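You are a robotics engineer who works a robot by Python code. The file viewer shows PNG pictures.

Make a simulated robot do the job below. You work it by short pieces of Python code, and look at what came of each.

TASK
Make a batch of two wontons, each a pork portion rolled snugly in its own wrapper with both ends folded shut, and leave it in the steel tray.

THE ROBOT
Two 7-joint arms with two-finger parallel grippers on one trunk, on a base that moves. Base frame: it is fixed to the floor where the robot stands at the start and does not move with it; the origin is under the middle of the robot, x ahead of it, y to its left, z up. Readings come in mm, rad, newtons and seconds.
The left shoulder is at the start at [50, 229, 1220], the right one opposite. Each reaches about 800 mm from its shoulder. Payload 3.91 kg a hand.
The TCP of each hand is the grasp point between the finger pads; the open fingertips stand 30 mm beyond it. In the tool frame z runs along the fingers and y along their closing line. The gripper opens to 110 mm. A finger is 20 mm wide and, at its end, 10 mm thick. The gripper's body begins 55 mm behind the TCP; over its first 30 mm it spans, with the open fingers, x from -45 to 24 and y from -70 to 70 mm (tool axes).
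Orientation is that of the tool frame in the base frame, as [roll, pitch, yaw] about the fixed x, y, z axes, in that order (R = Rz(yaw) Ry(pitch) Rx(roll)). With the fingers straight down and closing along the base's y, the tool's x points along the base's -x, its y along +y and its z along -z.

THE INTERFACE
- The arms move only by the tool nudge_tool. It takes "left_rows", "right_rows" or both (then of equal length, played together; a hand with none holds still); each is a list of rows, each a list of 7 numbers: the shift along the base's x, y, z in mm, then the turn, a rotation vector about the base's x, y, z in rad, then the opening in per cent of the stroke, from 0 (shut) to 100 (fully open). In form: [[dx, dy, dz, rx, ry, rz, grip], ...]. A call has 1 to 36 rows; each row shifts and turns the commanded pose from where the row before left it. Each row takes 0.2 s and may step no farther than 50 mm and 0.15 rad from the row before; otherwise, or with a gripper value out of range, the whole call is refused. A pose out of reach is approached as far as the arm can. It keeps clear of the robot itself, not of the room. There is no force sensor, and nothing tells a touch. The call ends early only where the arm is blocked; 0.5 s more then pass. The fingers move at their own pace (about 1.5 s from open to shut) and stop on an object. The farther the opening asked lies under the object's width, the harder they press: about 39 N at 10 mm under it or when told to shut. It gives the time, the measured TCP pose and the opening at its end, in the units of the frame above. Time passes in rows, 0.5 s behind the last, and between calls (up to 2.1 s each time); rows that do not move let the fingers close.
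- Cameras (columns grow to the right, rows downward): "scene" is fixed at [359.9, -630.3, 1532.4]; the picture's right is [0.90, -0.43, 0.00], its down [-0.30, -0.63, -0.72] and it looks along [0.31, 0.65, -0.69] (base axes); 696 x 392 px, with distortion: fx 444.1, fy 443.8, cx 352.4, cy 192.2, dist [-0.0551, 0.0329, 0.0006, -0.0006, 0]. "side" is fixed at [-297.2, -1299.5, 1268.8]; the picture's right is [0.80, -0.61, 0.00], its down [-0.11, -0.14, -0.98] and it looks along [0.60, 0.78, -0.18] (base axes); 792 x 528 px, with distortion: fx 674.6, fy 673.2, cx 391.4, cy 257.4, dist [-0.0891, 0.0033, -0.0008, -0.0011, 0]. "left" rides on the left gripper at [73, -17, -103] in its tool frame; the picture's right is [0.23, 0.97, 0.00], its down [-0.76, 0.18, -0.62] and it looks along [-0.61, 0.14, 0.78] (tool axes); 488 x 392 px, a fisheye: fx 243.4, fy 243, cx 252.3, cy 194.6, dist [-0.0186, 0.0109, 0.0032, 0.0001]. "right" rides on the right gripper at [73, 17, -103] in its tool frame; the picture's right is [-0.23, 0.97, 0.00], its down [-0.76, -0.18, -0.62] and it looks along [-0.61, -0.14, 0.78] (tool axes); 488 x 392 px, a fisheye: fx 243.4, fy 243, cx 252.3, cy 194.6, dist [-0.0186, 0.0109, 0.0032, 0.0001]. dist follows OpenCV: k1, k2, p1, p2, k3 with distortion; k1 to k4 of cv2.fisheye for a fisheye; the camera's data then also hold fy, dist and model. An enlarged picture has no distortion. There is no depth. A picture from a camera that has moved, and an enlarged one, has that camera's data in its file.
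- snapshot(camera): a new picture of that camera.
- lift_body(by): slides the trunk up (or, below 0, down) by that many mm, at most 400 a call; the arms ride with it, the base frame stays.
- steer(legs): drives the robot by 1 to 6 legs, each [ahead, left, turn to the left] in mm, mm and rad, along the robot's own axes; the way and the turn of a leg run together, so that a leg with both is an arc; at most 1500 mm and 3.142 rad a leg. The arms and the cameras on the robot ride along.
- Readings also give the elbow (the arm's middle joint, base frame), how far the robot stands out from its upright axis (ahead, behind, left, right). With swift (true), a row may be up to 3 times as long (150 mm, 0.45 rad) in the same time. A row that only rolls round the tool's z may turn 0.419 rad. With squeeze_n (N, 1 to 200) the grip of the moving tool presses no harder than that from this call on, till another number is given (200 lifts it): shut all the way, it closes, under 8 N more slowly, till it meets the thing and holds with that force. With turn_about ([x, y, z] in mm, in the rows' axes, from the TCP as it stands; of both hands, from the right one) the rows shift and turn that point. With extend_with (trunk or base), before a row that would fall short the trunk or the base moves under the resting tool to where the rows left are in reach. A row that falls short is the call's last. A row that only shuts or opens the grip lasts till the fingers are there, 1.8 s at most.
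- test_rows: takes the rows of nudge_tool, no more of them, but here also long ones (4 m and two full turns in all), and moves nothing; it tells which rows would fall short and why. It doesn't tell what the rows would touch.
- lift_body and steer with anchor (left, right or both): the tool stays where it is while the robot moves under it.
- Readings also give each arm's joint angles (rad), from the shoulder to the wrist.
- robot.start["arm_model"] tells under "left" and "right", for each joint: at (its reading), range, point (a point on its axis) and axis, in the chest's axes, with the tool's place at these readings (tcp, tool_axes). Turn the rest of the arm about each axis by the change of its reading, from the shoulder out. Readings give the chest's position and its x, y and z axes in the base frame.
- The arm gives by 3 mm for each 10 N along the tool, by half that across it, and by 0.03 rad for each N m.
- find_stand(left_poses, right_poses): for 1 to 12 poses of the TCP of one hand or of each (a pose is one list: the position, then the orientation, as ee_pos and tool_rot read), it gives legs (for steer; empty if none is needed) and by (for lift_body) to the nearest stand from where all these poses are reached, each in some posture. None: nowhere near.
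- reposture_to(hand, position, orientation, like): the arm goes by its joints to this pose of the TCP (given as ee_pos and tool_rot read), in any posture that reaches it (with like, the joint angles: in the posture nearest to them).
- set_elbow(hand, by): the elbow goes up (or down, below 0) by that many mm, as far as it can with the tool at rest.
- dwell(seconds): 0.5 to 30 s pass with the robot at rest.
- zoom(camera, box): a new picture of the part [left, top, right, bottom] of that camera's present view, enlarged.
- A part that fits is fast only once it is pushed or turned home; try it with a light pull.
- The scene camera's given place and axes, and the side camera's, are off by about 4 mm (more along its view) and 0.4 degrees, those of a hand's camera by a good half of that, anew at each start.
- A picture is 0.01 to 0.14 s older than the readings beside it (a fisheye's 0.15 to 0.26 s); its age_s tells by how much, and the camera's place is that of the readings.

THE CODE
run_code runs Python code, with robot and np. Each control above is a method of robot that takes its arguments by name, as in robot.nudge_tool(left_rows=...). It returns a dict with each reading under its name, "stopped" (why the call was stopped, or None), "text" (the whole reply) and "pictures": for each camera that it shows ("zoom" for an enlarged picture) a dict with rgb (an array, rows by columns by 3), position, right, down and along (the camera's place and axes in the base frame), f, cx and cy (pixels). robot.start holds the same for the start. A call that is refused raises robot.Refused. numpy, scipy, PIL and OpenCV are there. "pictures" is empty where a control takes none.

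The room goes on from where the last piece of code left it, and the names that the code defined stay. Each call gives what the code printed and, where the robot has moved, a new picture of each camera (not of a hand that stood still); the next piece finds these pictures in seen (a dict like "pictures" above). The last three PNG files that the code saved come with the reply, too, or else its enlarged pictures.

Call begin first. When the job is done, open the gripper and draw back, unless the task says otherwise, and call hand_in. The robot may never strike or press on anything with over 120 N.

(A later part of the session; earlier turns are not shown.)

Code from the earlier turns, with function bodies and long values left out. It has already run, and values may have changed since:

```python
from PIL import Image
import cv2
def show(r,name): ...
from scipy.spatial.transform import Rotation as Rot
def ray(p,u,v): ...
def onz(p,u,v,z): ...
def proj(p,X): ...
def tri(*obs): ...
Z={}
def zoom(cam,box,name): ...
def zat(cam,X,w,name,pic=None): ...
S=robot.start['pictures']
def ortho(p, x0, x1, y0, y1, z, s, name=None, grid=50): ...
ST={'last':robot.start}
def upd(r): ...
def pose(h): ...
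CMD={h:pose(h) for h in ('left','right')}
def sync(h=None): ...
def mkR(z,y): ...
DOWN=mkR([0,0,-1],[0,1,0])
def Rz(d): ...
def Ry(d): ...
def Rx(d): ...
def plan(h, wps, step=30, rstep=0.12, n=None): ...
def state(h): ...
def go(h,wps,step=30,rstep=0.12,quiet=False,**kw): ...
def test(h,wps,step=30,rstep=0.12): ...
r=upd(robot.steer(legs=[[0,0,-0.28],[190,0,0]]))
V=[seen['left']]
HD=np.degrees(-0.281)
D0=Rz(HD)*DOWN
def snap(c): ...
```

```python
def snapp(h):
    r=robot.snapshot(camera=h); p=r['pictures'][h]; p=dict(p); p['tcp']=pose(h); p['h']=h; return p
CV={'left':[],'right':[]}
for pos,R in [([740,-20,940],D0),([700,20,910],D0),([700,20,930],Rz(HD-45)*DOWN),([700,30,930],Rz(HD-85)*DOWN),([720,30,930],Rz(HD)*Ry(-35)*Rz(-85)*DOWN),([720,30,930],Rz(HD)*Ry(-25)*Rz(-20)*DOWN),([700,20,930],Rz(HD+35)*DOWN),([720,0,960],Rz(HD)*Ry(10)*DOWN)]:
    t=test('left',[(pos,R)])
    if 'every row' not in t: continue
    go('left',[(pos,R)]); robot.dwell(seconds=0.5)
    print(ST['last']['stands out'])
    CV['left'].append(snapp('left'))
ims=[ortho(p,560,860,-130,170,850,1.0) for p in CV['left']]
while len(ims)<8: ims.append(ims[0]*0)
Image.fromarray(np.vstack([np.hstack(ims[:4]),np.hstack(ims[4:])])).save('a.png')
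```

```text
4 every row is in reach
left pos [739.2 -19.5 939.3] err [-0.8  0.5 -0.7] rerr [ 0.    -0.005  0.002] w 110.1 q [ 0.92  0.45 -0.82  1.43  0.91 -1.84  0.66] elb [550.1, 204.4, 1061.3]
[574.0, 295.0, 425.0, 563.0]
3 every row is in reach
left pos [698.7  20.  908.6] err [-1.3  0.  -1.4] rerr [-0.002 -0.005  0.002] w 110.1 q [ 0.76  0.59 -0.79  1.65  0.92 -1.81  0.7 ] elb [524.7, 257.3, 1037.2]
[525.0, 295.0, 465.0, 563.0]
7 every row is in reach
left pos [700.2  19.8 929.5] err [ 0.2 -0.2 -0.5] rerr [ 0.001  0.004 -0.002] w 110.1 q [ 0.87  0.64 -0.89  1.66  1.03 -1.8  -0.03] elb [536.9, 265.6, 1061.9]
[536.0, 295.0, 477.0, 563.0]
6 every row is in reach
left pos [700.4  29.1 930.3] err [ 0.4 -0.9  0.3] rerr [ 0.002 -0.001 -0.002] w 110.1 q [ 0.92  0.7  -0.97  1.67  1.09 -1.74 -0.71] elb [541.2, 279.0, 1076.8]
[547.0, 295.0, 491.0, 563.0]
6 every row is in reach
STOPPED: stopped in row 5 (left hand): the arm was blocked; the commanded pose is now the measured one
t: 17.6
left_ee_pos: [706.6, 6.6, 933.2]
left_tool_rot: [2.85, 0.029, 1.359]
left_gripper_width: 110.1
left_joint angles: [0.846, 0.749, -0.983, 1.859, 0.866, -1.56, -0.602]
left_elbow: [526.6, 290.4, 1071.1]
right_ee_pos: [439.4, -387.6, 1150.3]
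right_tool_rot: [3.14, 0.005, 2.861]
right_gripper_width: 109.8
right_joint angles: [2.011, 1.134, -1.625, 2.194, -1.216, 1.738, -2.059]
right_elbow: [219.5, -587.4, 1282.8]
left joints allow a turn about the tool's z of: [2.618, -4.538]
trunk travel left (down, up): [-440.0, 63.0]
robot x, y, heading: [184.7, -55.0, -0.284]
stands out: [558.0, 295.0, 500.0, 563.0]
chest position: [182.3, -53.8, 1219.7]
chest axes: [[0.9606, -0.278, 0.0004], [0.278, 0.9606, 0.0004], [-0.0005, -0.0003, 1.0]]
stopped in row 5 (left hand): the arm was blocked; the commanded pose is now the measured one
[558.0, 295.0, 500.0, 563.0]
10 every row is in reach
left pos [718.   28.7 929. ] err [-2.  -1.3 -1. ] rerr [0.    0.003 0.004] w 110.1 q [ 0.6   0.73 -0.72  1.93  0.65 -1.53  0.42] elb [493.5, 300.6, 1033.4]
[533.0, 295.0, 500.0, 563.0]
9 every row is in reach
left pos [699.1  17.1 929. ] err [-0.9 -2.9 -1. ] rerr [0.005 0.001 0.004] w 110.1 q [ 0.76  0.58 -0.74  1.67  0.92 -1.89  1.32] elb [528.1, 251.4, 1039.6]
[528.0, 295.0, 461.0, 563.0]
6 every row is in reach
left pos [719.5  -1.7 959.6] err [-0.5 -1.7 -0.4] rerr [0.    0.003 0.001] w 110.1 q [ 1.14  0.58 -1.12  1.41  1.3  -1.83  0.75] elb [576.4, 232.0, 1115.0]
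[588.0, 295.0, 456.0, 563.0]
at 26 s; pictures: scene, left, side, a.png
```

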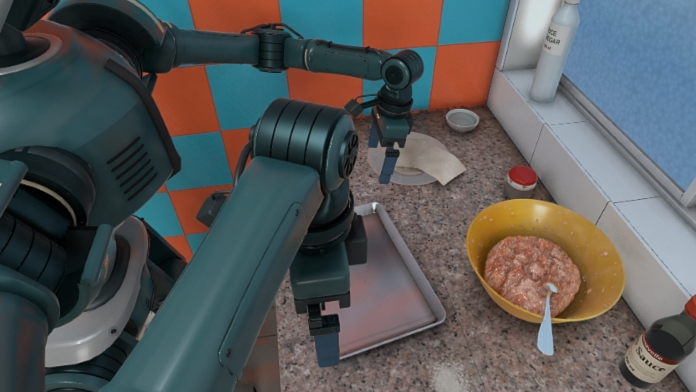

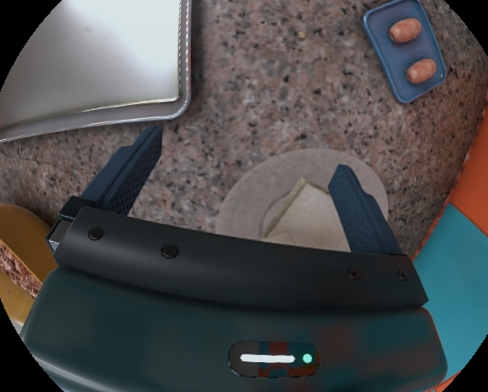

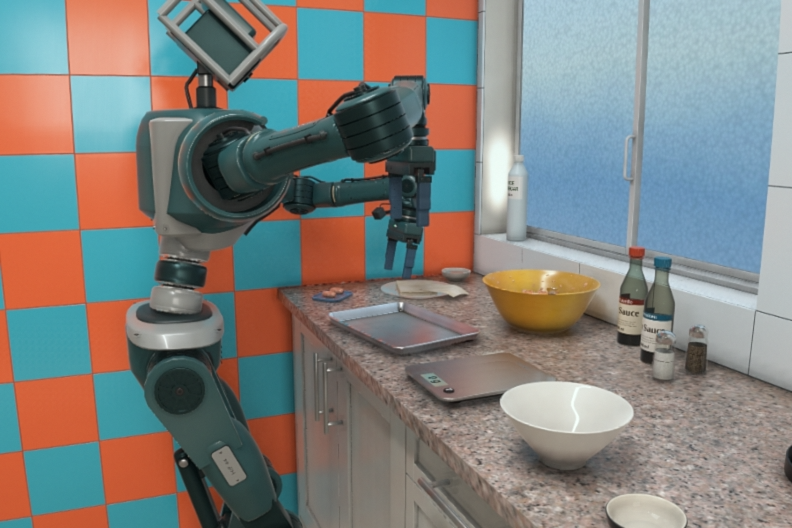

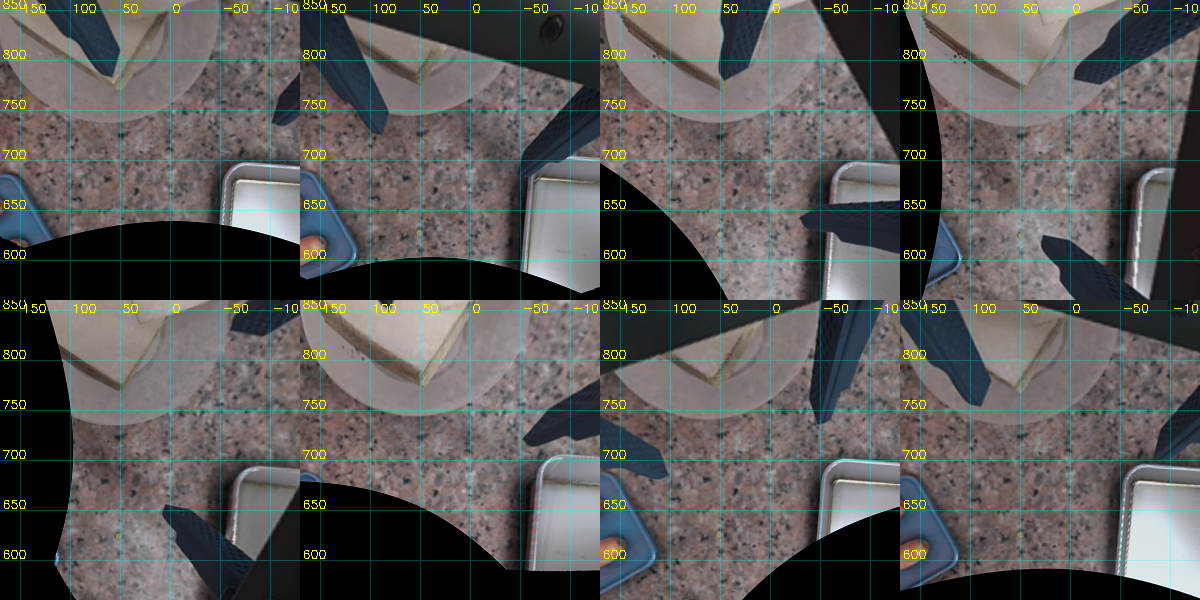

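```python
r=upd(robot.steer(legs=[[0,-100,0]])); print(r['robot x, y, heading'],r['stands out']); sync()
r=upd(robot.set_elbow(hand='left',by=-60)); print(r['left_elbow'],r['stands out'],r['left_joint angles']); sync()
from scipy.optimize import least_squares
def corr(p,x):
    # apply mount correction x (3 transl, 3 rot in tool frame)
    q=dict(p); R=p['tcp'][1]
    dR=R*Rot.from_rotvec(x[3:6])*R.inv()
    q['position']=np.array(p['position'])+R.apply(x[:3])
    for k in ('right','down','along'): q[k]=dR.apply(p[k])
    return q
def rays(p,uv):
    f=p['f']; fy=p.get('fy',f); K=np.array([[f,0,p['cx']],[0,fy,p['cy']],[0,0,1.]])
    pt=np.array(uv,float)[None]; m=p.get('model')
    if m=='fisheye': xy=cv2.fisheye.undistortPoints(pt,K,np.array(p['dist'],float))[0]
    elif m=='radial': xy=cv2.undistortPoints(pt.reshape(-1,1,2),K,np.array(p['dist'],float))[:,0]
    else: xy=(pt[0]-[p['cx'],p['cy']])/[f,fy]
    return xy
def plane_pts(p,xy,z):
    d=xy[:,:1]*p['right']+xy[:,1:]*p['down']+p['along']; o=np.array(p['position'])
    return o+d*((z-o[2])/d[:,2])[:,None]
def granite(X):
    x,y=X[:,0],X[:,1]
    u=x*.962-y*.272; v=x*.272+y*.962
    ok=(u>470)&(v<450)&(np.hypot(x-835,y-62)>120)&(np.hypot(x-630,y-160)>80)&~((x>450)&(x<725)&(y<-10)&(y>-370))&(np.hypot(x-900,y+290)>180)
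    return ok
def match(pa,pb,box,z=850,s=2.0):
    x0,x1,y0,y1=box
    A=cv2.cvtColor(ortho(pa,*box,z,s,grid=0),cv2.COLOR_RGB2GRAY); B=cv2.cvtColor(ortho(pb,*box,z,s,grid=0),cv2.COLOR_RGB2GRAY)
    out=[]; w=24; m=26
    for r in range(w+m,A.shape[0]-w-m,24):
        for c in range(w+m,A.shape[1]-w-m,24):
            XA=np.array([[x1-r/s,y1-c/s,z]])
            if not granite(XA)[0]: continue
            T=A[r-w:r+w+1,c-w:c+w+1]
            if T.min()<5 or T.std()<5 or T.mean()<70 or np.percentile(T,15)<60: continue
            res=cv2.matchTemplate(B[r-w-m:r+w+m+1,c-w-m:c+w+m+1],T,cv2.TM_CCOEFF_NORMED)
            i,j=np.unravel_index(res.argmax(),res.shape)
            if res[i,j]<0.8 or min(i,j)==0 or max(i,j)==2*m: continue
            di=0.5*(res[i-1,j]-res[i+1,j])/(res[i-1,j]-2*res[i,j]+res[i+1,j]); dj=0.5*(res[i,j-1]-res[i,j+1])/(res[i,j-1]-2*res[i,j]+res[i,j+1])
            XB=np.array([[x1-(r+i+di-m)/s,y1-(c+j+dj-m)/s,z]])
            out.append((proj(pa,XA)[0],proj(pb,XB)[0]))
    return out
def calib(views,box):
    M=[]
    for i in range(len(views)):
        for j in range(i+1,len(views)):
            o=match(views[i],views[j],box)
            if len(o)>=3: M.append((i,j,rays(views[i],[a for a,b in o]),rays(views[j],[b for a,b in o])))
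    print([(i,j,len(a)) for i,j,a,b in M])
    def res(x):
        C=[corr(p,x) for p in views]
        return np.concatenate([(plane_pts(C[i],a,x[6])-plane_pts(C[j],b,x[6]))[:,:2].ravel()/np.sqrt(len(a))*2 for i,j,a,b in M]+[x[:3]/3*0.5,x[3:6]/0.005*0.5])
    x0=np.array([0,0,0,0,0,0,850.])
    s=least_squares(res,x0,loss='soft_l1',x_scale=[1,1,1,.005,.005,.005,1])
    print(s.x, np.std(res(x0)),np.std(s.fun))
    C=[corr(p,s.x) for p in views]
    for i,j,a,b in M: print(i,j,np.mean((plane_pts(C[i],a,s.x[6])-plane_pts(C[j],b,s.x[6])),0)[:2],end='; ')
    return s.x
XC={}
XC['left']=calib(CV['left']+[],(540,900,-200,200))
```

```text
[156.9, -147.6, -0.284] [588.0, 295.0, 455.0, 564.0]
[531.4, 109.4, 1071.2] [588.0, 295.0, 431.0, 563.0] [0.958, 0.469, -0.803, 1.407, 1.051, -2.007, 0.67]
[(0, 1, 93), (0, 2, 102), (0, 3, 83), (0, 4, 80), (0, 5, 108), (0, 6, 76), (0, 7, 114), (1, 2, 104), (1, 3, 73), (1, 4, 60), (1, 5, 77), (1, 6, 77), (1, 7, 112), (2, 3, 78), (2, 4, 90), (2, 5, 77), (2, 6, 89), (2, 7, 121), (3, 4, 101), (3, 5, 61), (3, 6, 90), (3, 7, 92), (4, 5, 60), (4, 6, 114), (4, 7, 89), (5, 6, 57), (5, 7, 91), (6, 7, 96)]
[  0.245   1.051   3.875  -0.001  -0.005   0.    848.66 ] 0.317195024618004 0.2378801681229783
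0 1 [-0.58  -1.879]; 0 2 [ 1.215 -1.507]; 0 3 [ 0.449 -0.002]; 0 4 [ 0.873 -1.89 ]; 0 5 [ 0.774 -1.115]; 0 6 [ 1.307 -1.189]; 0 7 [ 1.745 -1.261]; 1 2 [1.531 0.473]; 1 3 [0.953 1.413]; 1 4 [ 1.231 -0.571]; 1 5 [1.384 0.694]; 1 6 [1.587 0.45 ]; 1 7 [2.144 0.621]; 2 3 [-0.469  1.598]; 2 4 [ 0.058 -0.378]; 2 5 [-0.516  0.219]; 2 6 [0.45  0.278]; 2 7 [0.622 0.24 ]; 3 4 [ 0.136 -2.106]; 3 5 [ 0.369 -1.05 ]; 3 6 [ 0.679 -1.052]; 3 7 [ 1.22  -1.167]; 4 5 [0.046 0.761]; 4 6 [0.508 0.851]; 4 7 [0.895 0.759]; 5 6 [ 0.447 -0.212]; 5 7 [ 0.96  -0.071]; 6 7 [0.363 0.034];
at 28 s; pictures: scene, right, left, side
```

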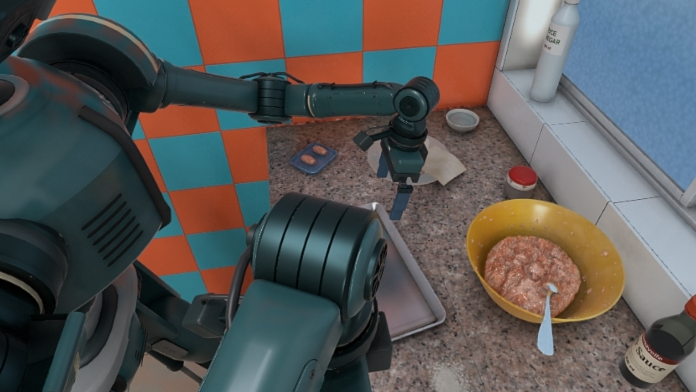

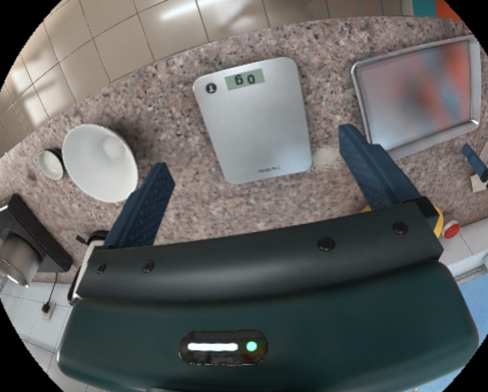

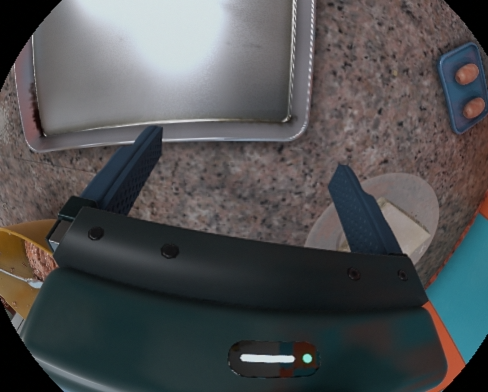

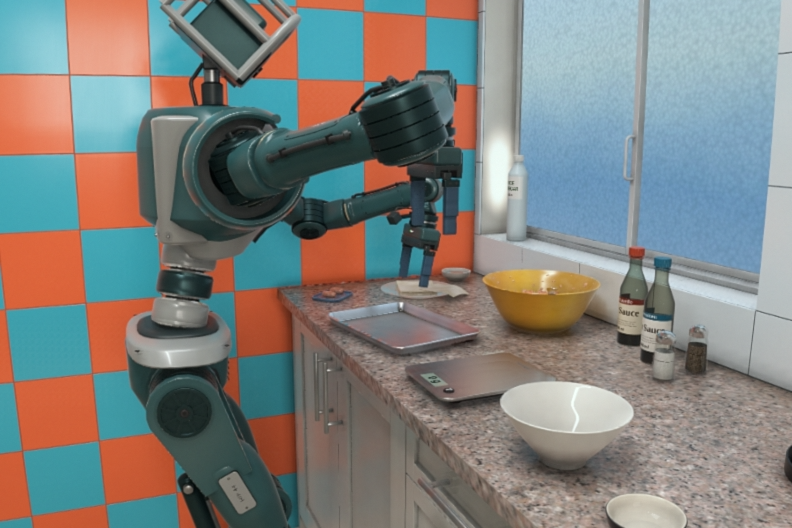

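```python
def uv2(u,v,z=0): return np.array([u*.9613+v*.2755,-u*.2755+v*.9613,z])
def touv(X): X=np.array(X); return np.array([X[0]*.9613-X[1]*.2755,X[0]*.2755+X[1]*.9613,X[2]])
go('left',[([700,60,980],D0,0)])
go('left',[(None,None,0)])
pl=snapp('left'); zoom('left',[190,90,310,210],'a')
for pos,R in [([600,-400,1020],D0),([600,-380,960],Rz(HD+30)*DOWN),([680,-120,960],Rz(HD+50)*DOWN),([700,-40,950],Rz(HD+70)*Ry(-20)*DOWN)]:
    t=test('right',[(pos,R)])
    if pos[1]>-200: break
    if 'every row' not in t: continue
    if not go('right',[(pos,R)]): break
    CV['right'].append(snapp('right'))
```

```text
left pos [701.7  60.9 978.9] err [ 1.7  0.9 -1.1] rerr [-0.     0.002 -0.001] w 0.0 q [ 0.96  1.03 -0.91  1.67  1.28 -1.72  0.52] elb [482.0, 259.5, 1130.6]
left pos [701.2  61.  978.9] err [ 1.2  1.  -1.1] rerr [0.001 0.002 0.001] w 0.0 q [ 0.96  1.03 -0.91  1.68  1.28 -1.72  0.52] elb [482.0, 259.5, 1130.6]
9 every row is in reach
right pos [ 598.2 -398.1 1021. ] err [-1.8  1.9  1. ] rerr [-0.002  0.002 -0.001] w 109.8 q [ 1.68  0.5  -1.75  1.56 -1.47  1.44 -2.1 ] elb [372.4, -591.3, 1243.7]
5 every row is in reach
right pos [ 601.9 -379.2  961.2] err [1.9 0.8 1.2] rerr [-0.004  0.004  0.003] w 109.8 q [ 1.57  0.44 -1.79  1.52 -1.56  1.36 -2.59] elb [381.9, -574.0, 1214.2]
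10 right hand would fall short: row 10 (row 10: joint 2, 7 at its end (1 is at the shoulder); short by 19.0 mm and 0.017 rad; no clear posture reaches the last pose from here; it does with the base 100.0 mm ahead and 0.0 to the left; it does with the tool turned by [0.14, -0.209, 0.0] rad about the base axes; with extend_with the robot looks for a place from which the rows are in reach)
at 34 s; pictures: scene, right, left, side, a.png
```

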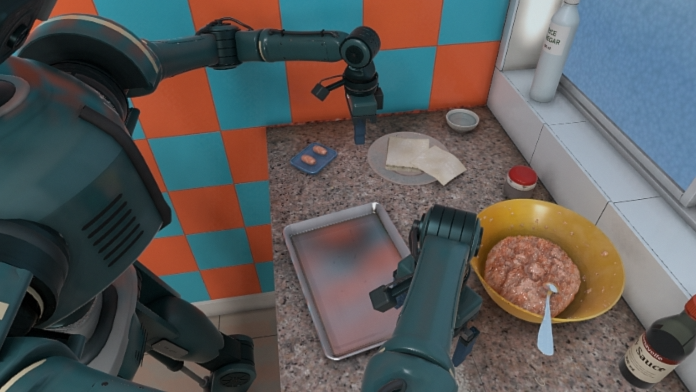

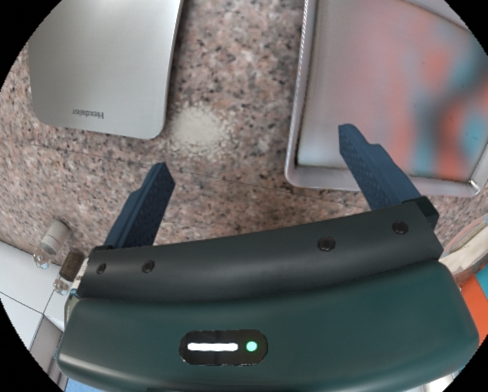

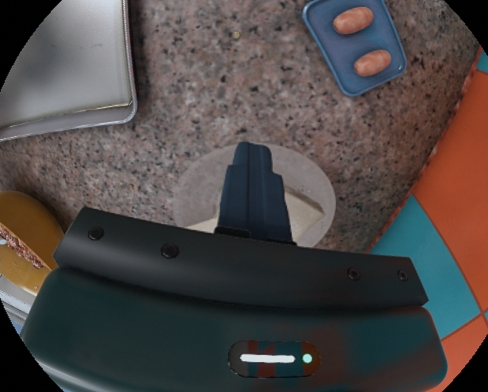

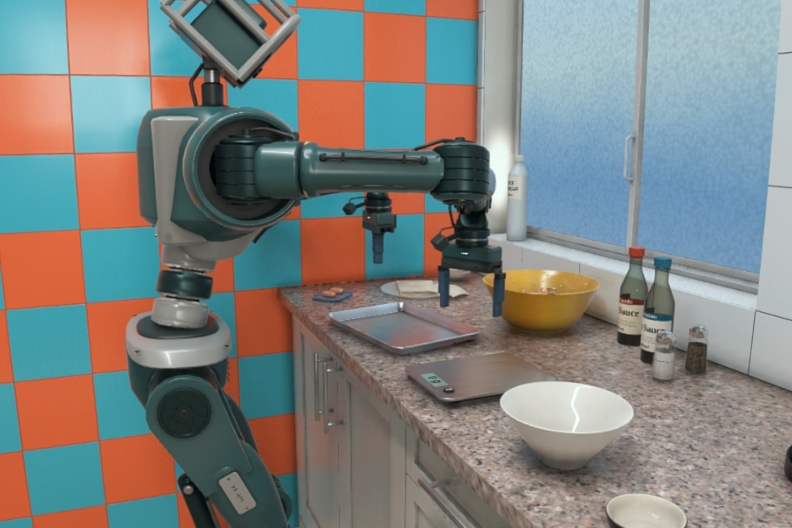

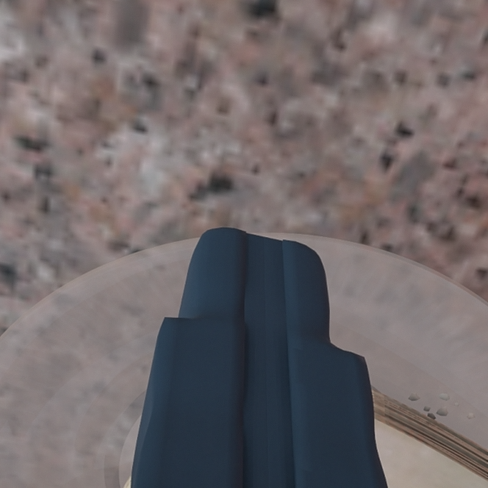

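```python
def draw(p,segs,name=None,col=(255,255,0),im=None):
    im=np.ascontiguousarray(p['rgb']).copy() if im is None else im
    for a,b in segs:
        P=proj(p,np.linspace(a,b,8))
        if np.all(np.abs(P)<5000): cv2.polylines(im,[np.round(P*16).astype(np.int32)],False,col,1,cv2.LINE_AA,4)
    if name: Image.fromarray(im).save(name+'.png')
    return im
def finger_segs(pos,R,w,zs=(30,0)):
    segs=[]
    for s in (1,-1):
        c=[np.array([x,s*(w/2+y),0.]) for x,y in [(10,0),(10,10),(-10,10),(-10,0)]]
        for i in range(4):
            segs.append((c[i]+[0,0,zs[0]],c[(i+1)%4]+[0,0,zs[0]])); segs.append((c[i]+[0,0,zs[0]],c[i]+[0,0,zs[1]]))
    return [(pos+R.apply(a),pos+R.apply(b)) for a,b in segs]
za=dict(Z['a']); za['tcp']=pl['tcp']
im=draw(za,finger_segs(*pl['tcp'],0)); draw(corr(za,XC['left']),finger_segs(*pl['tcp'],0),'a',(255,0,0),im)
for pos,R in [([590,-420,940],Rz(HD-30)*DOWN),([590,-420,940],Rz(HD-70)*DOWN),([590,-420,940],Rz(HD-20)*Ry(-30)*DOWN),([600,-420,940],Rz(HD+10)*Rx(25)*DOWN),([590,-420,960],D0)]:
    t=test('right',[(pos,R)])
    if 'every row' not in t: continue
    if not go('right',[(pos,R)]): break
    CV['right'].append(snapp('right'))
go('right',[(None,None,0)]); pr=snapp('right'); zoom('right',[190,90,310,210],'b')
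ims=[ortho(p,420,820,-620,-220,850,0.8) for p in CV['right']]
while len(ims)<8: ims.append(ims[0]*0)
Image.fromarray(np.vstack([np.hstack(ims[:4]),np.hstack(ims[4:])])).save('c.png')
```

```text
9 every row is in reach
right pos [ 590.6 -418.9  942.1] err [0.6 1.1 2.1] rerr [ 0.002  0.005 -0.003] w 109.8 q [ 1.51  0.55 -1.79  1.55 -1.61  1.32 -1.6 ] elb [364.4, -598.8, 1206.5]
6 every row is in reach
right pos [ 590.7 -418.6  941.8] err [0.7 1.4 1.8] rerr [ 0.005  0.003 -0.004] w 109.8 q [ 1.5   0.55 -1.77  1.55 -1.62  1.33 -0.9 ] elb [363.4, -601.9, 1202.9]
9 every row is in reach
right pos [ 590.7 -418.2  941. ] err [0.7 1.8 1. ] rerr [-0.003  0.002  0.   ] w 109.8 q [ 1.61  0.51 -2.03  1.86 -2.21  1.27 -1.23] elb [372.1, -591.8, 1232.8]
8 every row is in reach
right pos [ 601.5 -420.5  942.2] err [ 1.5 -0.5  2.2] rerr [-0.     0.005  0.003] w 109.8 q [ 1.46  0.67 -1.77  1.45 -1.22  1.07 -2.68] elb [332.1, -623.0, 1199.5]
4 every row is in reach
right pos [ 590.7 -418.8  961.4] err [0.7 1.2 1.4] rerr [-0.006 -0.003 -0.003] w 109.8 q [ 1.68  0.52 -1.94  1.58 -1.48  1.25 -2.12] elb [363.3, -593.3, 1245.7]
right pos [ 590.7 -418.9  961.5] err [0.7 1.1 1.5] rerr [-0.006 -0.003 -0.003] w 0.0 q [ 1.68  0.52 -1.94  1.58 -1.48  1.25 -2.12] elb [363.3, -593.3, 1245.7]
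at 45 s; pictures: scene, right, side, a.png, b.png, c.png
```

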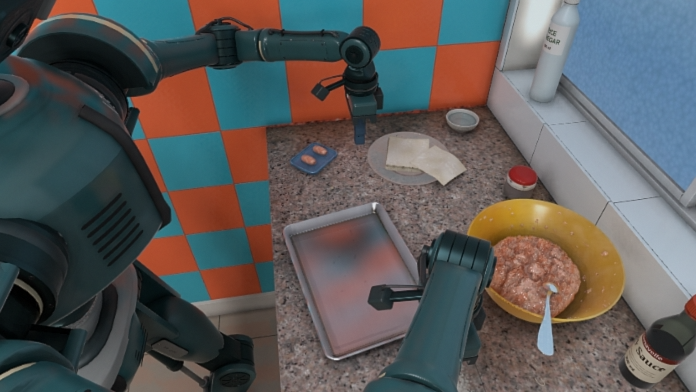

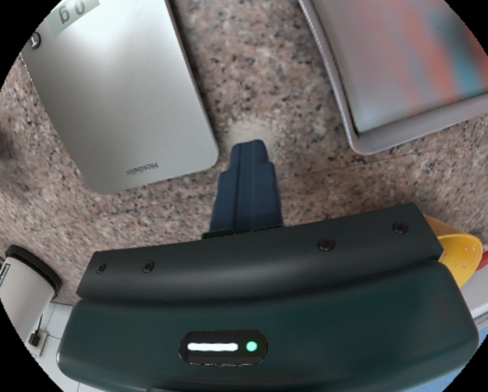

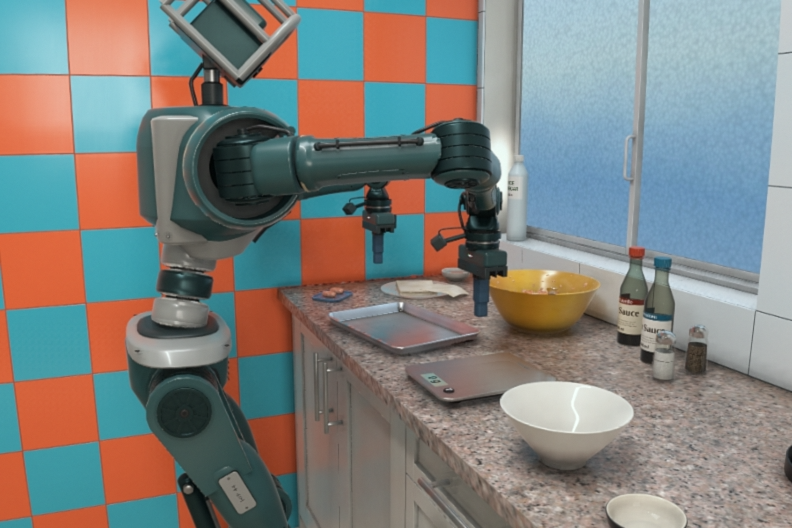

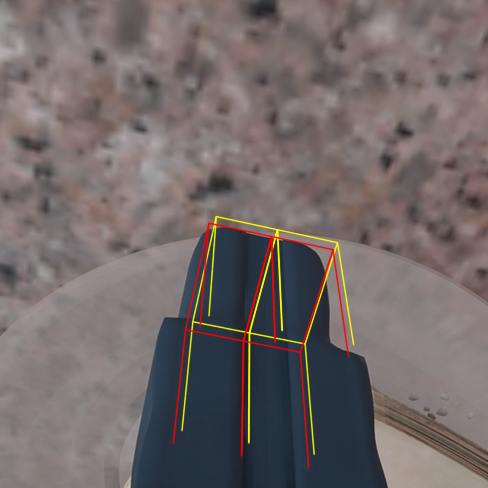

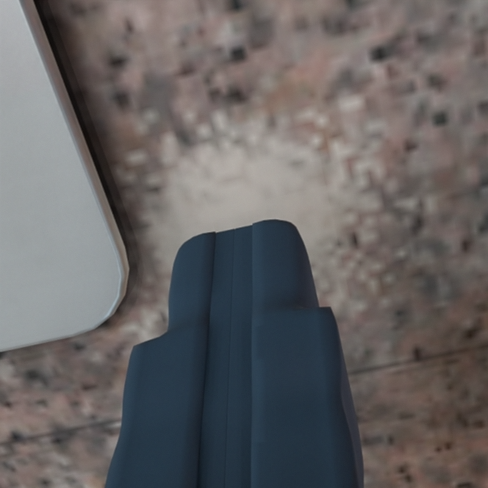

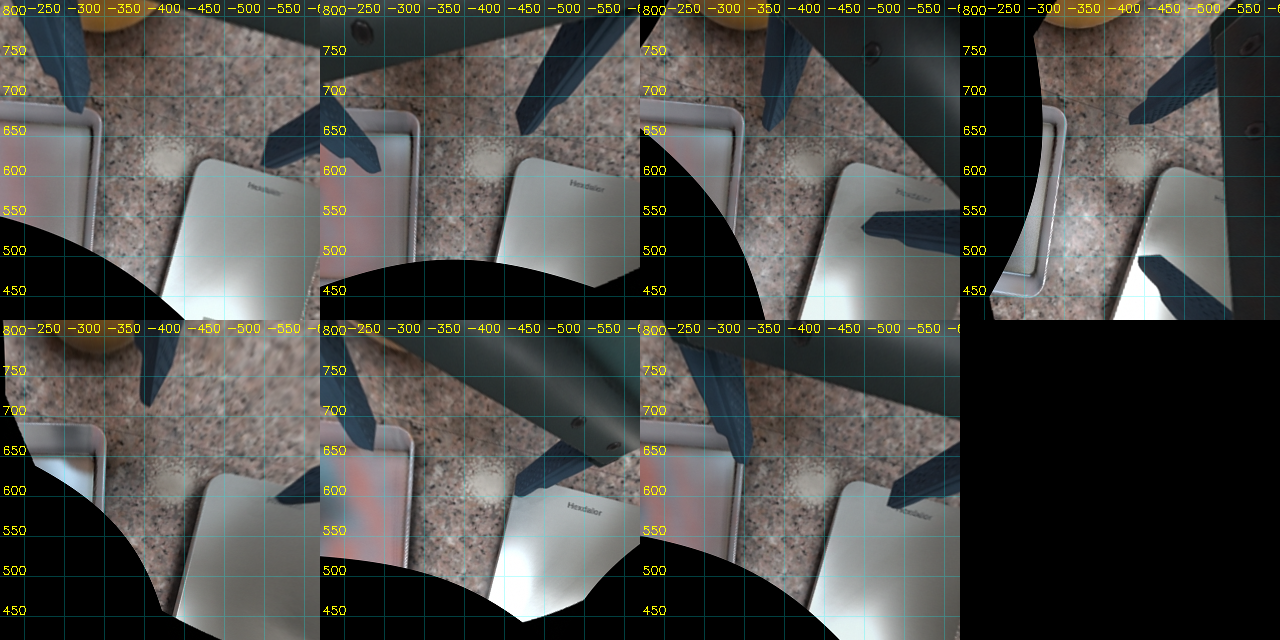

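```python
def granite(X):
    x,y=X[:,0],X[:,1]
    u=x*.962-y*.272; v=x*.272+y*.962
    ok=(u>470)&(v<450)&(np.hypot(x-835,y-62)>120)&(np.hypot(x-630,y-160)>80)&~((x>450)&(x<715)&(y<-10)&(y>-365))&(np.hypot(x-900,y+290)>170)&~((v<-255)&(u<740))
    return ok
def calib(views,box,tipview,tipuv,zprior=None):
    M=[]
    for i in range(len(views)):
        for j in range(i+1,len(views)):
            o=match(views[i],views[j],box)
            if len(o)>=3: M.append((i,j,rays(views[i],[a for a,b in o]),rays(views[j],[b for a,b in o])))
    tp=tipview['tcp'][0]+tipview['tcp'][1].apply([9.7,0,30])
    def res(x):
        C=[corr(p,x) for p in views]
        e=(proj(corr(tipview,x),tp)[0]-tipuv)/6.5*6
        return np.concatenate([(plane_pts(C[i],a,x[6])-plane_pts(C[j],b,x[6]))[:,:2].ravel()/np.sqrt(len(a))*0.7 for i,j,a,b in M]+[x[:3]/2.5,x[3:6]/0.004,e/2,[0 if zprior is None else (x[6]-zprior)]])
    x0=np.array([0,0,0,0,0,0,850.])
    s=least_squares(res,x0,x_scale=[1,1,1,.005,.005,.005,1])
    print(len(M),np.round(s.x,4).tolist(), np.std(res(x0)),np.std(s.fun),proj(corr(tipview,s.x),tp)[0]-tipuv)
    return s.x
zb=dict(Z['b']); zb['tcp']=pr['tcp']
XC['left']=calib(CV['left'],(540,900,-200,200),za,np.array([264,236.]))
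XC['right']=calib(CV['right'],(420,840,-640,-220),zb,np.array([234,228.]))
```

```text
28 [0.1534, 1.9227, 2.7423, 0.0023, -0.0023, 0.0001, 849.0357] 0.1377814007111658 0.0869703757612891 [ 3.143 -0.468]
21 [0.2492, 4.6763, -3.6864, 0.0191, 0.0058, 0.0038, 849.3982] 0.2666237615185859 0.24785711756773365 [ 5.328 -0.382]
at 45 s; pictures: none, as the robot has not moved
```

```python
def calib(views,box,tipview,tipuv,zprior=None):
    M=[]
    for i in range(len(views)):
        for j in range(i+1,len(views)):
            o=match(views[i],views[j],box)
            if len(o)>=5:
                a,b=rays(views[i],[a for a,b in o]),rays(views[j],[b for a,b in o])
                d=(plane_pts(views[i],a,849.5)-plane_pts(views[j],b,849.5))[:,:2]
                k=np.linalg.norm(d-np.median(d,0),axis=1)<2.5
                if k.sum()>=5: M.append((i,j,a[k],b[k]))
    tp=tipview['tcp'][0]+tipview['tcp'][1].apply([9.7,0,30])
    def res(x):
        C=[corr(p,x) for p in views]
        e=(proj(corr(tipview,x),tp)[0]-tipuv)
        return np.concatenate([(plane_pts(C[i],a,x[6])-plane_pts(C[j],b,x[6]))[:,:2].ravel()/np.sqrt(len(a))*0.4 for i,j,a,b in M]+[x[:3]/2.5,x[3:6]/0.004,e/1.5,[0 if zprior is None else (x[6]-zprior)]])
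    x0=np.array([0,0,0,0,0,0,850.])
    s=least_squares(res,x0,x_scale=[1,1,1,.005,.005,.005,1])
    print(len(M),np.round(s.x,4).tolist(), np.std(res(x0)),np.std(s.fun),proj(corr(tipview,s.x),tp)[0]-tipuv)
    C=[corr(p,s.x) for p in views]
    for i,j,a,b in M: print(i,j,len(a),np.round(np.mean((plane_pts(C[i],a,s.x[6])-plane_pts(C[j],b,s.x[6])),0)[:2],1),end='; ')
    print()
    return s.x
XC['left']=calib(CV['left'],(540,900,-200,200),za,np.array([264,236.]),850)
XC['right']=calib(CV['right'],(420,840,-640,-220),zb,np.array([234,228.]),850)
# scene camera against the hand cameras
sc=dict(S['scene']); sc['tcp']=(np.zeros(3),Rot.identity())
A=[];B=[]
for h,box in (('left',(540,900,-200,200)),('right',(420,840,-640,-220))):
    for p in CV[h]:
        q=corr(p,XC[h]); o=match(sc,q,box,z=850,s=1.0)
        if len(o): A.append(rays(sc,[a for a,b in o])); B.append(plane_pts(q,rays(q,[b for a,b in o]),849.7))
A=np.vstack(A);B=np.vstack(B); print(len(A))
f=lambda x: np.concatenate([(plane_pts(corr(sc,x),A,849.7)-B)[:,:2].ravel(),x[:3]/4*4,x[3:]/0.007*4])
s=least_squares(f,np.zeros(6),loss='soft_l1',x_scale=[1,1,1,.005,.005,.005]); print(s.x,np.median(abs(f(np.zeros(6)))),np.median(abs(s.fun)))
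XC['scene']=s.x
```

```text
28 [0.4468, 2.0944, 2.1251, 0.0019, -0.0019, -0.0002, 849.5025] 0.1382244347443351 0.05396783588533388 [ 1.071 -0.538]
0 1 98 [-0.8 -1.8]; 0 2 110 [ 0.4 -1.5]; 0 3 90 [-0.7  0.5]; 0 4 91 [ 0.1 -1.5]; 0 5 114 [ 1.  -1.2]; 0 6 91 [ 1.5 -0.7]; 0 7 121 [ 1.6 -1.1]; 1 2 102 [0.9 0.5]; 1 3 75 [0.1 1.9]; 1 4 62 [ 0.8 -0.1]; 1 5 80 [1.7 0.5]; 1 6 81 [2.1 0.8]; 1 7 115 [2.2 0.7]; 2 3 85 [-0.8  2.1]; 2 4 98 [0.1 0.1]; 2 5 79 [0.4 0.1]; 2 6 97 [1.4 0.6]; 2 7 126 [1.3 0.3]; 3 4 106 [ 0.7 -2.1]; 3 5 63 [ 1.6 -1.6]; 3 6 97 [ 2.  -1.2]; 3 7 97 [ 2.2 -1.6]; 4 5 63 [1.  0.3]; 4 6 128 [1.3 0.9]; 4 7 94 [1.4 0.4]; 5 6 63 [0.4 0.6]; 5 7 95 [0.7 0.1]; 6 7 103 [-0.  -0.3]; 
21 [0.5783, 3.5016, -2.9947, 0.0096, 0.0014, -0.0007, 849.5726] 0.234771027484831 0.16590395169020164 [ 2.174 -0.187]
0 1 59 [ 3.7 -1.7]; 0 2 125 [3.3 2.8]; 0 3 25 [-0.5  5.3]; 0 4 43 [0.6 3.1]; 0 5 112 [ 3.9 -0.1]; 0 6 181 [3.9 6.2]; 1 2 31 [-0.8  2.6]; 1 3 9 [-4.4  5.1]; 1 4 93 [1.2 3.1]; 1 5 108 [-0.1  0.2]; 1 6 43 [-0.   6.9]; 2 3 42 [-3.5  0.5]; 2 4 24 [ 1.  -0.3]; 2 5 57 [ 1.2 -2. ]; 2 6 118 [0.9 3.1]; 3 4 7 [ 3.8 -1.9]; 3 5 20 [ 5.6 -4.8]; 3 6 39 [4.8 1.4]; 4 5 68 [-1.9 -2.6]; 4 6 31 [0.3 3.7]; 5 6 88 [0.1 6.1]; 
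255
[-0.591  0.194  3.975  0.002  0.    -0.   ] 3.679888197442203 1.0746361972071554
at 45 s; pictures: none, as the robot has not moved
```

```python
def snapp(h,wait=0.6):
    if wait: upd(robot.dwell(seconds=wait))
    r=upd(robot.snapshot(camera=h)); p=dict(r['pictures'][h]); p['tcp']=pose(h) if h in CMD else (np.zeros(3),Rot.identity()); p['h']=h; return p
CV['right']=[]
go('right',[(None,None,110)],quiet=True)
for pos,R in [([600,-400,1000],D0),([600,-400,950],Rz(HD+30)*DOWN),([590,-420,940],Rz(HD-30)*DOWN),([590,-420,940],Rz(HD-70)*DOWN),([590,-420,940],Rz(HD-20)*Ry(-30)*DOWN),([600,-420,940],Rz(HD+10)*Rx(25)*DOWN),([590,-420,930],D0),([620,-400,960],D0)]:
    if not go('right',[(pos,R)],quiet=True): break
    CV['right'].append(snapp('right',1.0)); state('right')
XC['right']=calib(CV['right'],(420,840,-640,-220),zb,np.array([234,228.]),850)
```

```text
right pos [ 600.4 -399.3 1001.7] err [0.4 0.7 1.7] rerr [-0.001  0.005 -0.005] w 109.9 q [ 1.73  0.48 -1.89  1.55 -1.42  1.34 -2.11] elb [372.7, -583.4, 1259.0]
right pos [ 600.3 -398.5  953.3] err [0.3 1.5 3.3] rerr [-0.004  0.002 -0.   ] w 109.9 q [ 1.63  0.46 -1.92  1.52 -1.49  1.26 -2.63] elb [378.8, -576.7, 1235.7]
right pos [ 588.6 -419.1  941.2] err [-1.4  0.9  1.2] rerr [ 0.001  0.003 -0.004] w 109.9 q [ 1.67  0.51 -1.98  1.56 -1.48  1.22 -1.6 ] elb [365.1, -592.3, 1236.8]
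right pos [ 591.5 -418.3  941.8] err [1.5 1.7 1.8] rerr [ 0.001  0.004 -0.004] w 109.9 q [ 1.67  0.51 -1.98  1.56 -1.47  1.21 -0.91] elb [368.7, -592.9, 1234.7]
right pos [ 591.1 -418.3  941.4] err [1.1 1.7 1.4] rerr [-0.003  0.     0.   ] w 109.9 q [ 1.82  0.43 -2.23  1.88 -2.09  1.14 -1.14] elb [378.9, -573.5, 1274.8]
right pos [ 599.5 -417.9  941.1] err [-0.5  2.1  1.1] rerr [ 0.002  0.004 -0.006] w 109.9 q [ 1.59  0.66 -1.92  1.48 -1.1   1.   -2.69] elb [336.8, -623.6, 1211.5]
right pos [ 590.3 -418.6  932.2] err [0.3 1.4 2.2] rerr [-0.005 -0.003 -0.003] w 109.9 q [ 1.74  0.46 -2.14  1.55 -1.4   1.09 -2.13] elb [374.6, -578.1, 1258.6]
right pos [ 620.1 -397.6  961.3] err [0.1 2.4 1.3] rerr [-0.005 -0.003 -0.003] w 109.9 q [ 1.75  0.37 -2.08  1.43 -1.33  1.17 -2.17] elb [391.6, -556.9, 1264.7]
28 [-0.7456, 2.2522, 0.9932, 0.0038, -0.0031, -0.0016, 850.0638] 0.12449436682699325 0.05236105735875957 [ 1.278 -0.764]
0 1 167 [0.8 0.1]; 0 2 123 [-1.2 -1.7]; 0 3 153 [-1.3  0.8]; 0 4 195 [-0.4 -0.1]; 0 5 124 [ 1.2 -1.6]; 0 6 130 [ 0.  -1.3]; 0 7 198 [-0.3  0.1]; 1 2 110 [-2.  -1.8]; 1 3 122 [-2.1  0.7]; 1 4 155 [-1.4 -0.2]; 1 5 127 [ 0.4 -1.7]; 1 6 115 [-0.8 -1.4]; 1 7 144 [-1.1 -0.1]; 2 3 99 [-0.1  2.5]; 2 4 101 [0.5 1.7]; 2 5 102 [2.5 0.1]; 2 6 116 [1.3 0.4]; 2 7 114 [1.  1.7]; 3 4 126 [ 0.7 -0.8]; 3 5 101 [ 2.6 -2.6]; 3 6 97 [ 1.3 -2.1]; 3 7 128 [ 1.1 -0.8]; 4 5 84 [ 1.9 -1.6]; 4 6 102 [ 0.6 -1.2]; 4 7 143 [0.3 0.2]; 5 6 107 [-1.2  0.3]; 5 7 117 [-1.4  1.6]; 6 7 117 [-0.3  1.3];
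at 67 s; pictures: scene, right, side
```

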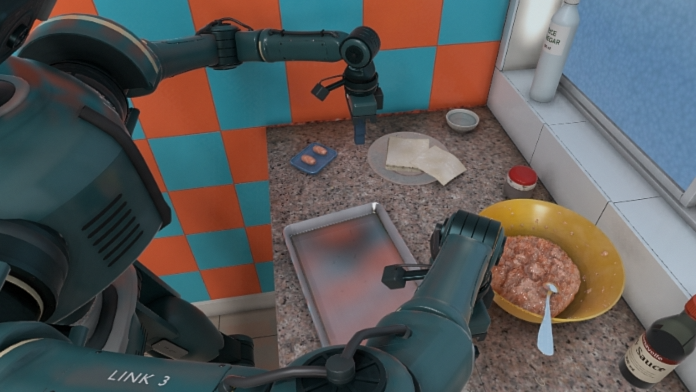

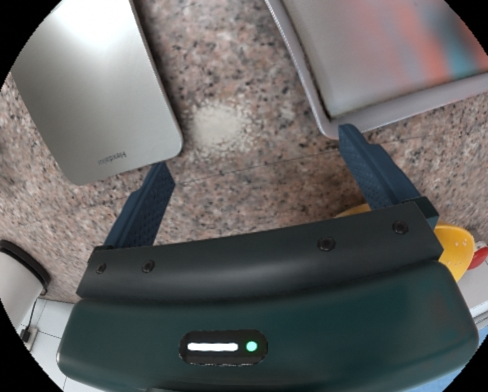

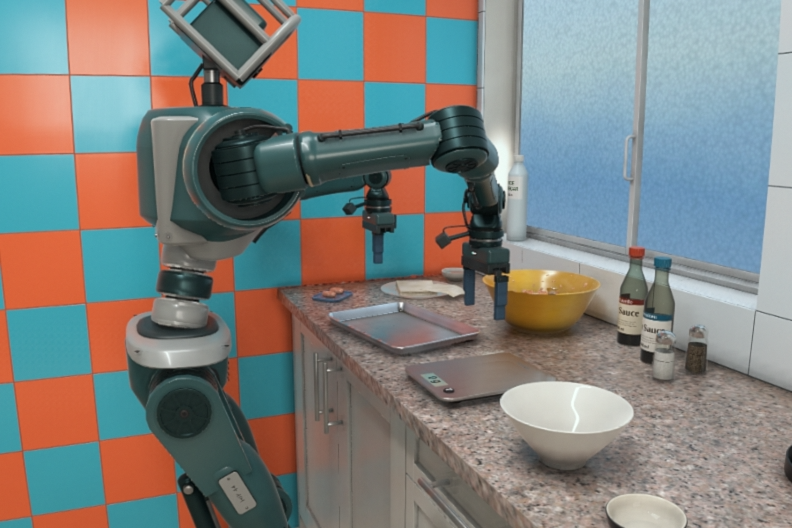

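```python
go('left',[([690,30,900],D0,0)],quiet=True)
for z in [886,884,882,881,880,879,878,877]:
    ok=go('left',[([690,30,z],D0,0)],quiet=True); print(z,ST['last']['left_ee_pos'],ST['last']['left_tool_rot'])
    if not ok: break
go('left',[([690,30,930],D0,110)])
def cz(h,X,w,name,p=None):
    # corrected zoom round a point
    p=p or snapp(h)
    q=corr(p,XC[h]) if h in XC else p
    z=zat(h,X,w,name,q); z=dict(z); z['tcp']=p['tcp']
    z=corr(z,XC[h]) if h in XC else z
    Z[name]=z; return z
go('left',[([810,-60,935],Rz(HD)*Ry(-25)*DOWN)])
cz('left',[860,-20,865],190,'a')
go('left',[([850,-50,935],Rz(HD+50)*Ry(-10)*DOWN)])
cz('left',[860,-20,865],220,'b')
```

```text
886 [690.8, 29.6, 886.9] [3.141, -0.003, 2.862]
884 [691.5, 29.9, 884.4] [3.141, -0.003, 2.862]
882 [690.2, 29.9, 882.6] [3.139, -0.003, 2.862]
881 [690.8, 30.2, 881.2] [3.141, -0.002, 2.862]
880 [690.8, 30.3, 880.7] [3.141, -0.002, 2.862]
879 [690.8, 30.3, 880.7] [3.141, -0.002, 2.862]
878 [690.8, 30.3, 880.7] [3.141, 0.0, 2.862]
877 [690.8, 30.3, 880.7] [3.141, 0.0, 2.862]
left pos [689.5  29.1 928.5] err [-0.5 -0.9 -1.5] rerr [ 0.    -0.002 -0.002] w 48.6 q [ 0.87  0.95 -0.94  1.68  1.19 -1.64  0.59] elb [483.4, 248.5, 1105.8]
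left pos [810.1 -59.4 934.1] err [ 0.1  0.6 -0.9] rerr [0.004 0.001 0.001] w 109.9 q [ 0.97  0.69 -0.98  1.42  0.86 -1.3   0.59] elb [521.9, 176.1, 1089.4]
left pos [850.  -48.4 934.4] err [ 0.   1.6 -0.6] rerr [0.    0.004 0.001] w 109.9 q [ 1.16  0.37 -0.9   0.78  0.79 -1.56  1.13] elb [556.9, 73.4, 1112.6]
at 77 s; pictures: scene, left, side, a.png, b.png
```

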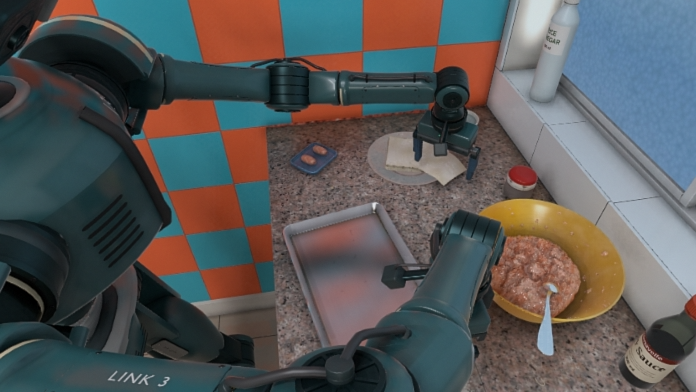

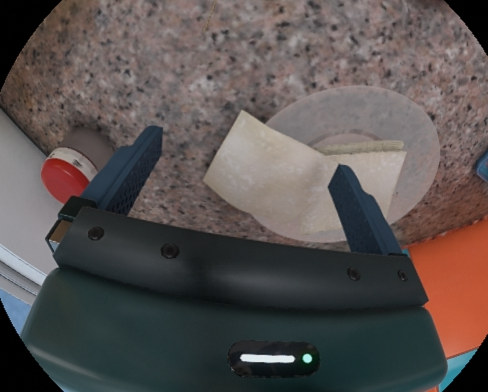

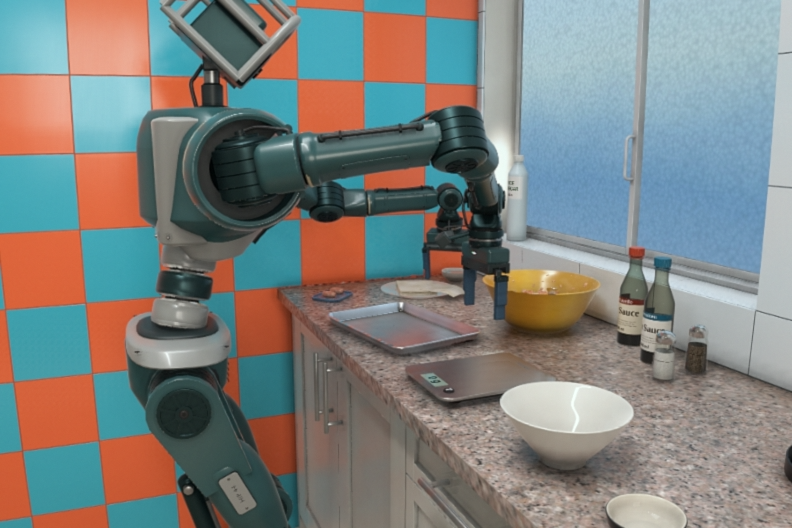

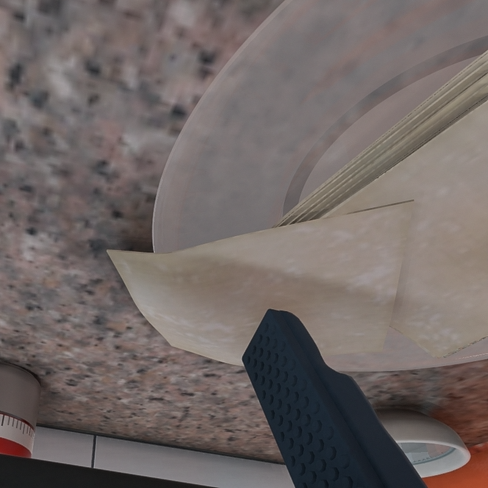

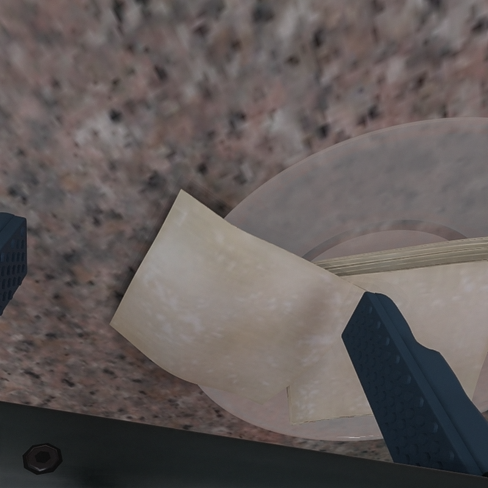

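```python
a,b=Z['a'],Z['b']
sc=cz('scene',[850,10,865],110,'c')
print('near',*tri((a,108,250),(b,181,189)))
print('right',*tri((a,171,345),(b,110,322)))
def fitcircle(obs,x0):
    def f(x):
        return np.concatenate([[np.hypot(*(onz(p,u,v,x[2])[:2]-x[:2]))-x[3] for u,v in uv] for p,uv in obs])
    s=least_squares(f,x0); print(s.x,np.abs(s.fun).max()); return s.x
PL=fitcircle([(a,[(153,245),(159,180),(196,100),(250,30),(283,0),(380,371),(450,367)]),(b,[(225,217),(300,162),(400,125),(470,117),(198,385),(250,424),(350,440)])],[830,55,865,100])
draw(sc,[(PL[:3]+PL[3]*np.array([np.cos(t),np.sin(t),0]),PL[:3]+PL[3]*np.array([np.cos(t+.1),np.sin(t+.1),0])) for t in np.arange(0,6.3,.2)],'c')
```

```text
near [852.332 -59.321 859.977] [0.4, 0.4]
right [941.218 -26.891 849.899] [0.3, 0.3]
[829.485  58.571 867.374 101.707] 1.6204604488657708
at 78 s; pictures: scene, side, c.png
```

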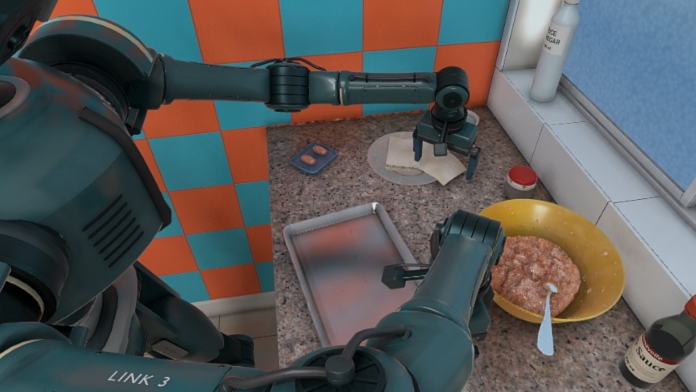

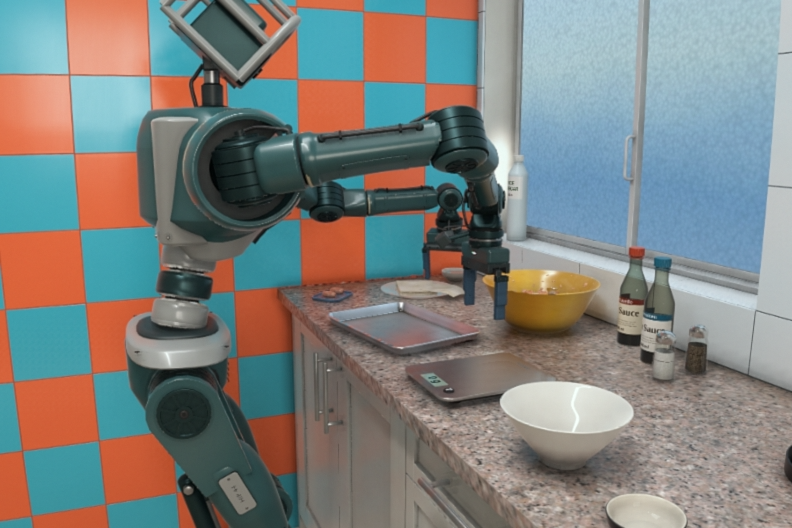

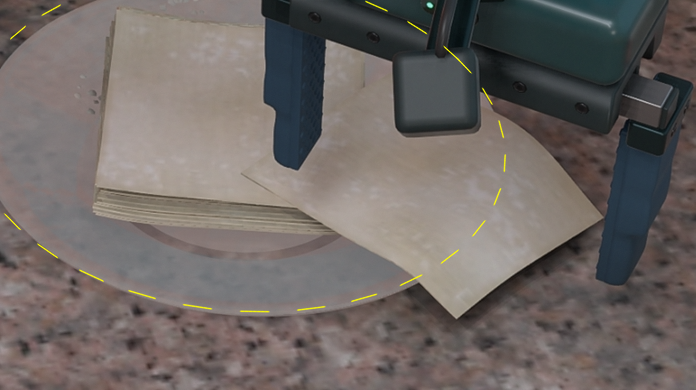

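```python
def hv(psi): return np.array([np.cos(np.radians(psi)),np.sin(np.radians(psi)),0.])
UP=np.array([0,0,1.])
def tilt(psi,al,side=1):
    h=hv(psi); a=np.radians(al); z=h*np.sin(a)-UP*np.cos(a); n=h*np.cos(a)+UP*np.sin(a)
    return mkR(z,side*n),z,n
def low(T,psi,al,w,side=1):
    # pose with the rear/lower finger's pad tip edge at T
    R,z,n=tilt(psi,al,side); return (np.array(T,float)-30*z+w/2*n,R,w)
def mid(T,R,w=None):
    return (np.array(T,float)-R.apply([0,0,30]),R,w)
C=np.array([852.3,-59.3,0]); h=hv(35); l=hv(125)
wp=[([790,-60,990],None,30),low(C-25*h+2*l+UP*900,35,42,30)]
test('left',wp+[low(C+20*h+2*l+UP*857,35,42,30)])
go('left',wp); print(ST['last']['stands out'])
go('left',[low(C-10*h+2*l+UP*862,35,42,30)],step=10)
cz('left',C+UP*862,170,'a')
zat('side',C+UP*870,130,'b')
```

```text
20 every row is in reach
left pos [823.6 -77.2 931.3] err [ 0.238 -0.079 -1.031] rerr [ 0.008 -0.     0.002] w 30.4 q [ 1.2   0.47 -1.44  1.24  0.54 -1.53  0.17] elb [555.9, 99.5, 1121.2]
[654.0, 295.0, 418.0, 398.0]
left pos [836.  -68.2 892.7] err [ 0.351  0.318 -1.631] rerr [0.006 0.001 0.001] w 30.4 q [ 1.15  0.43 -1.46  1.11  0.51 -1.42  0.16] elb [551.9, 89.4, 1107.7]
at 84 s; pictures: scene, left, side, a.png, b.png
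```

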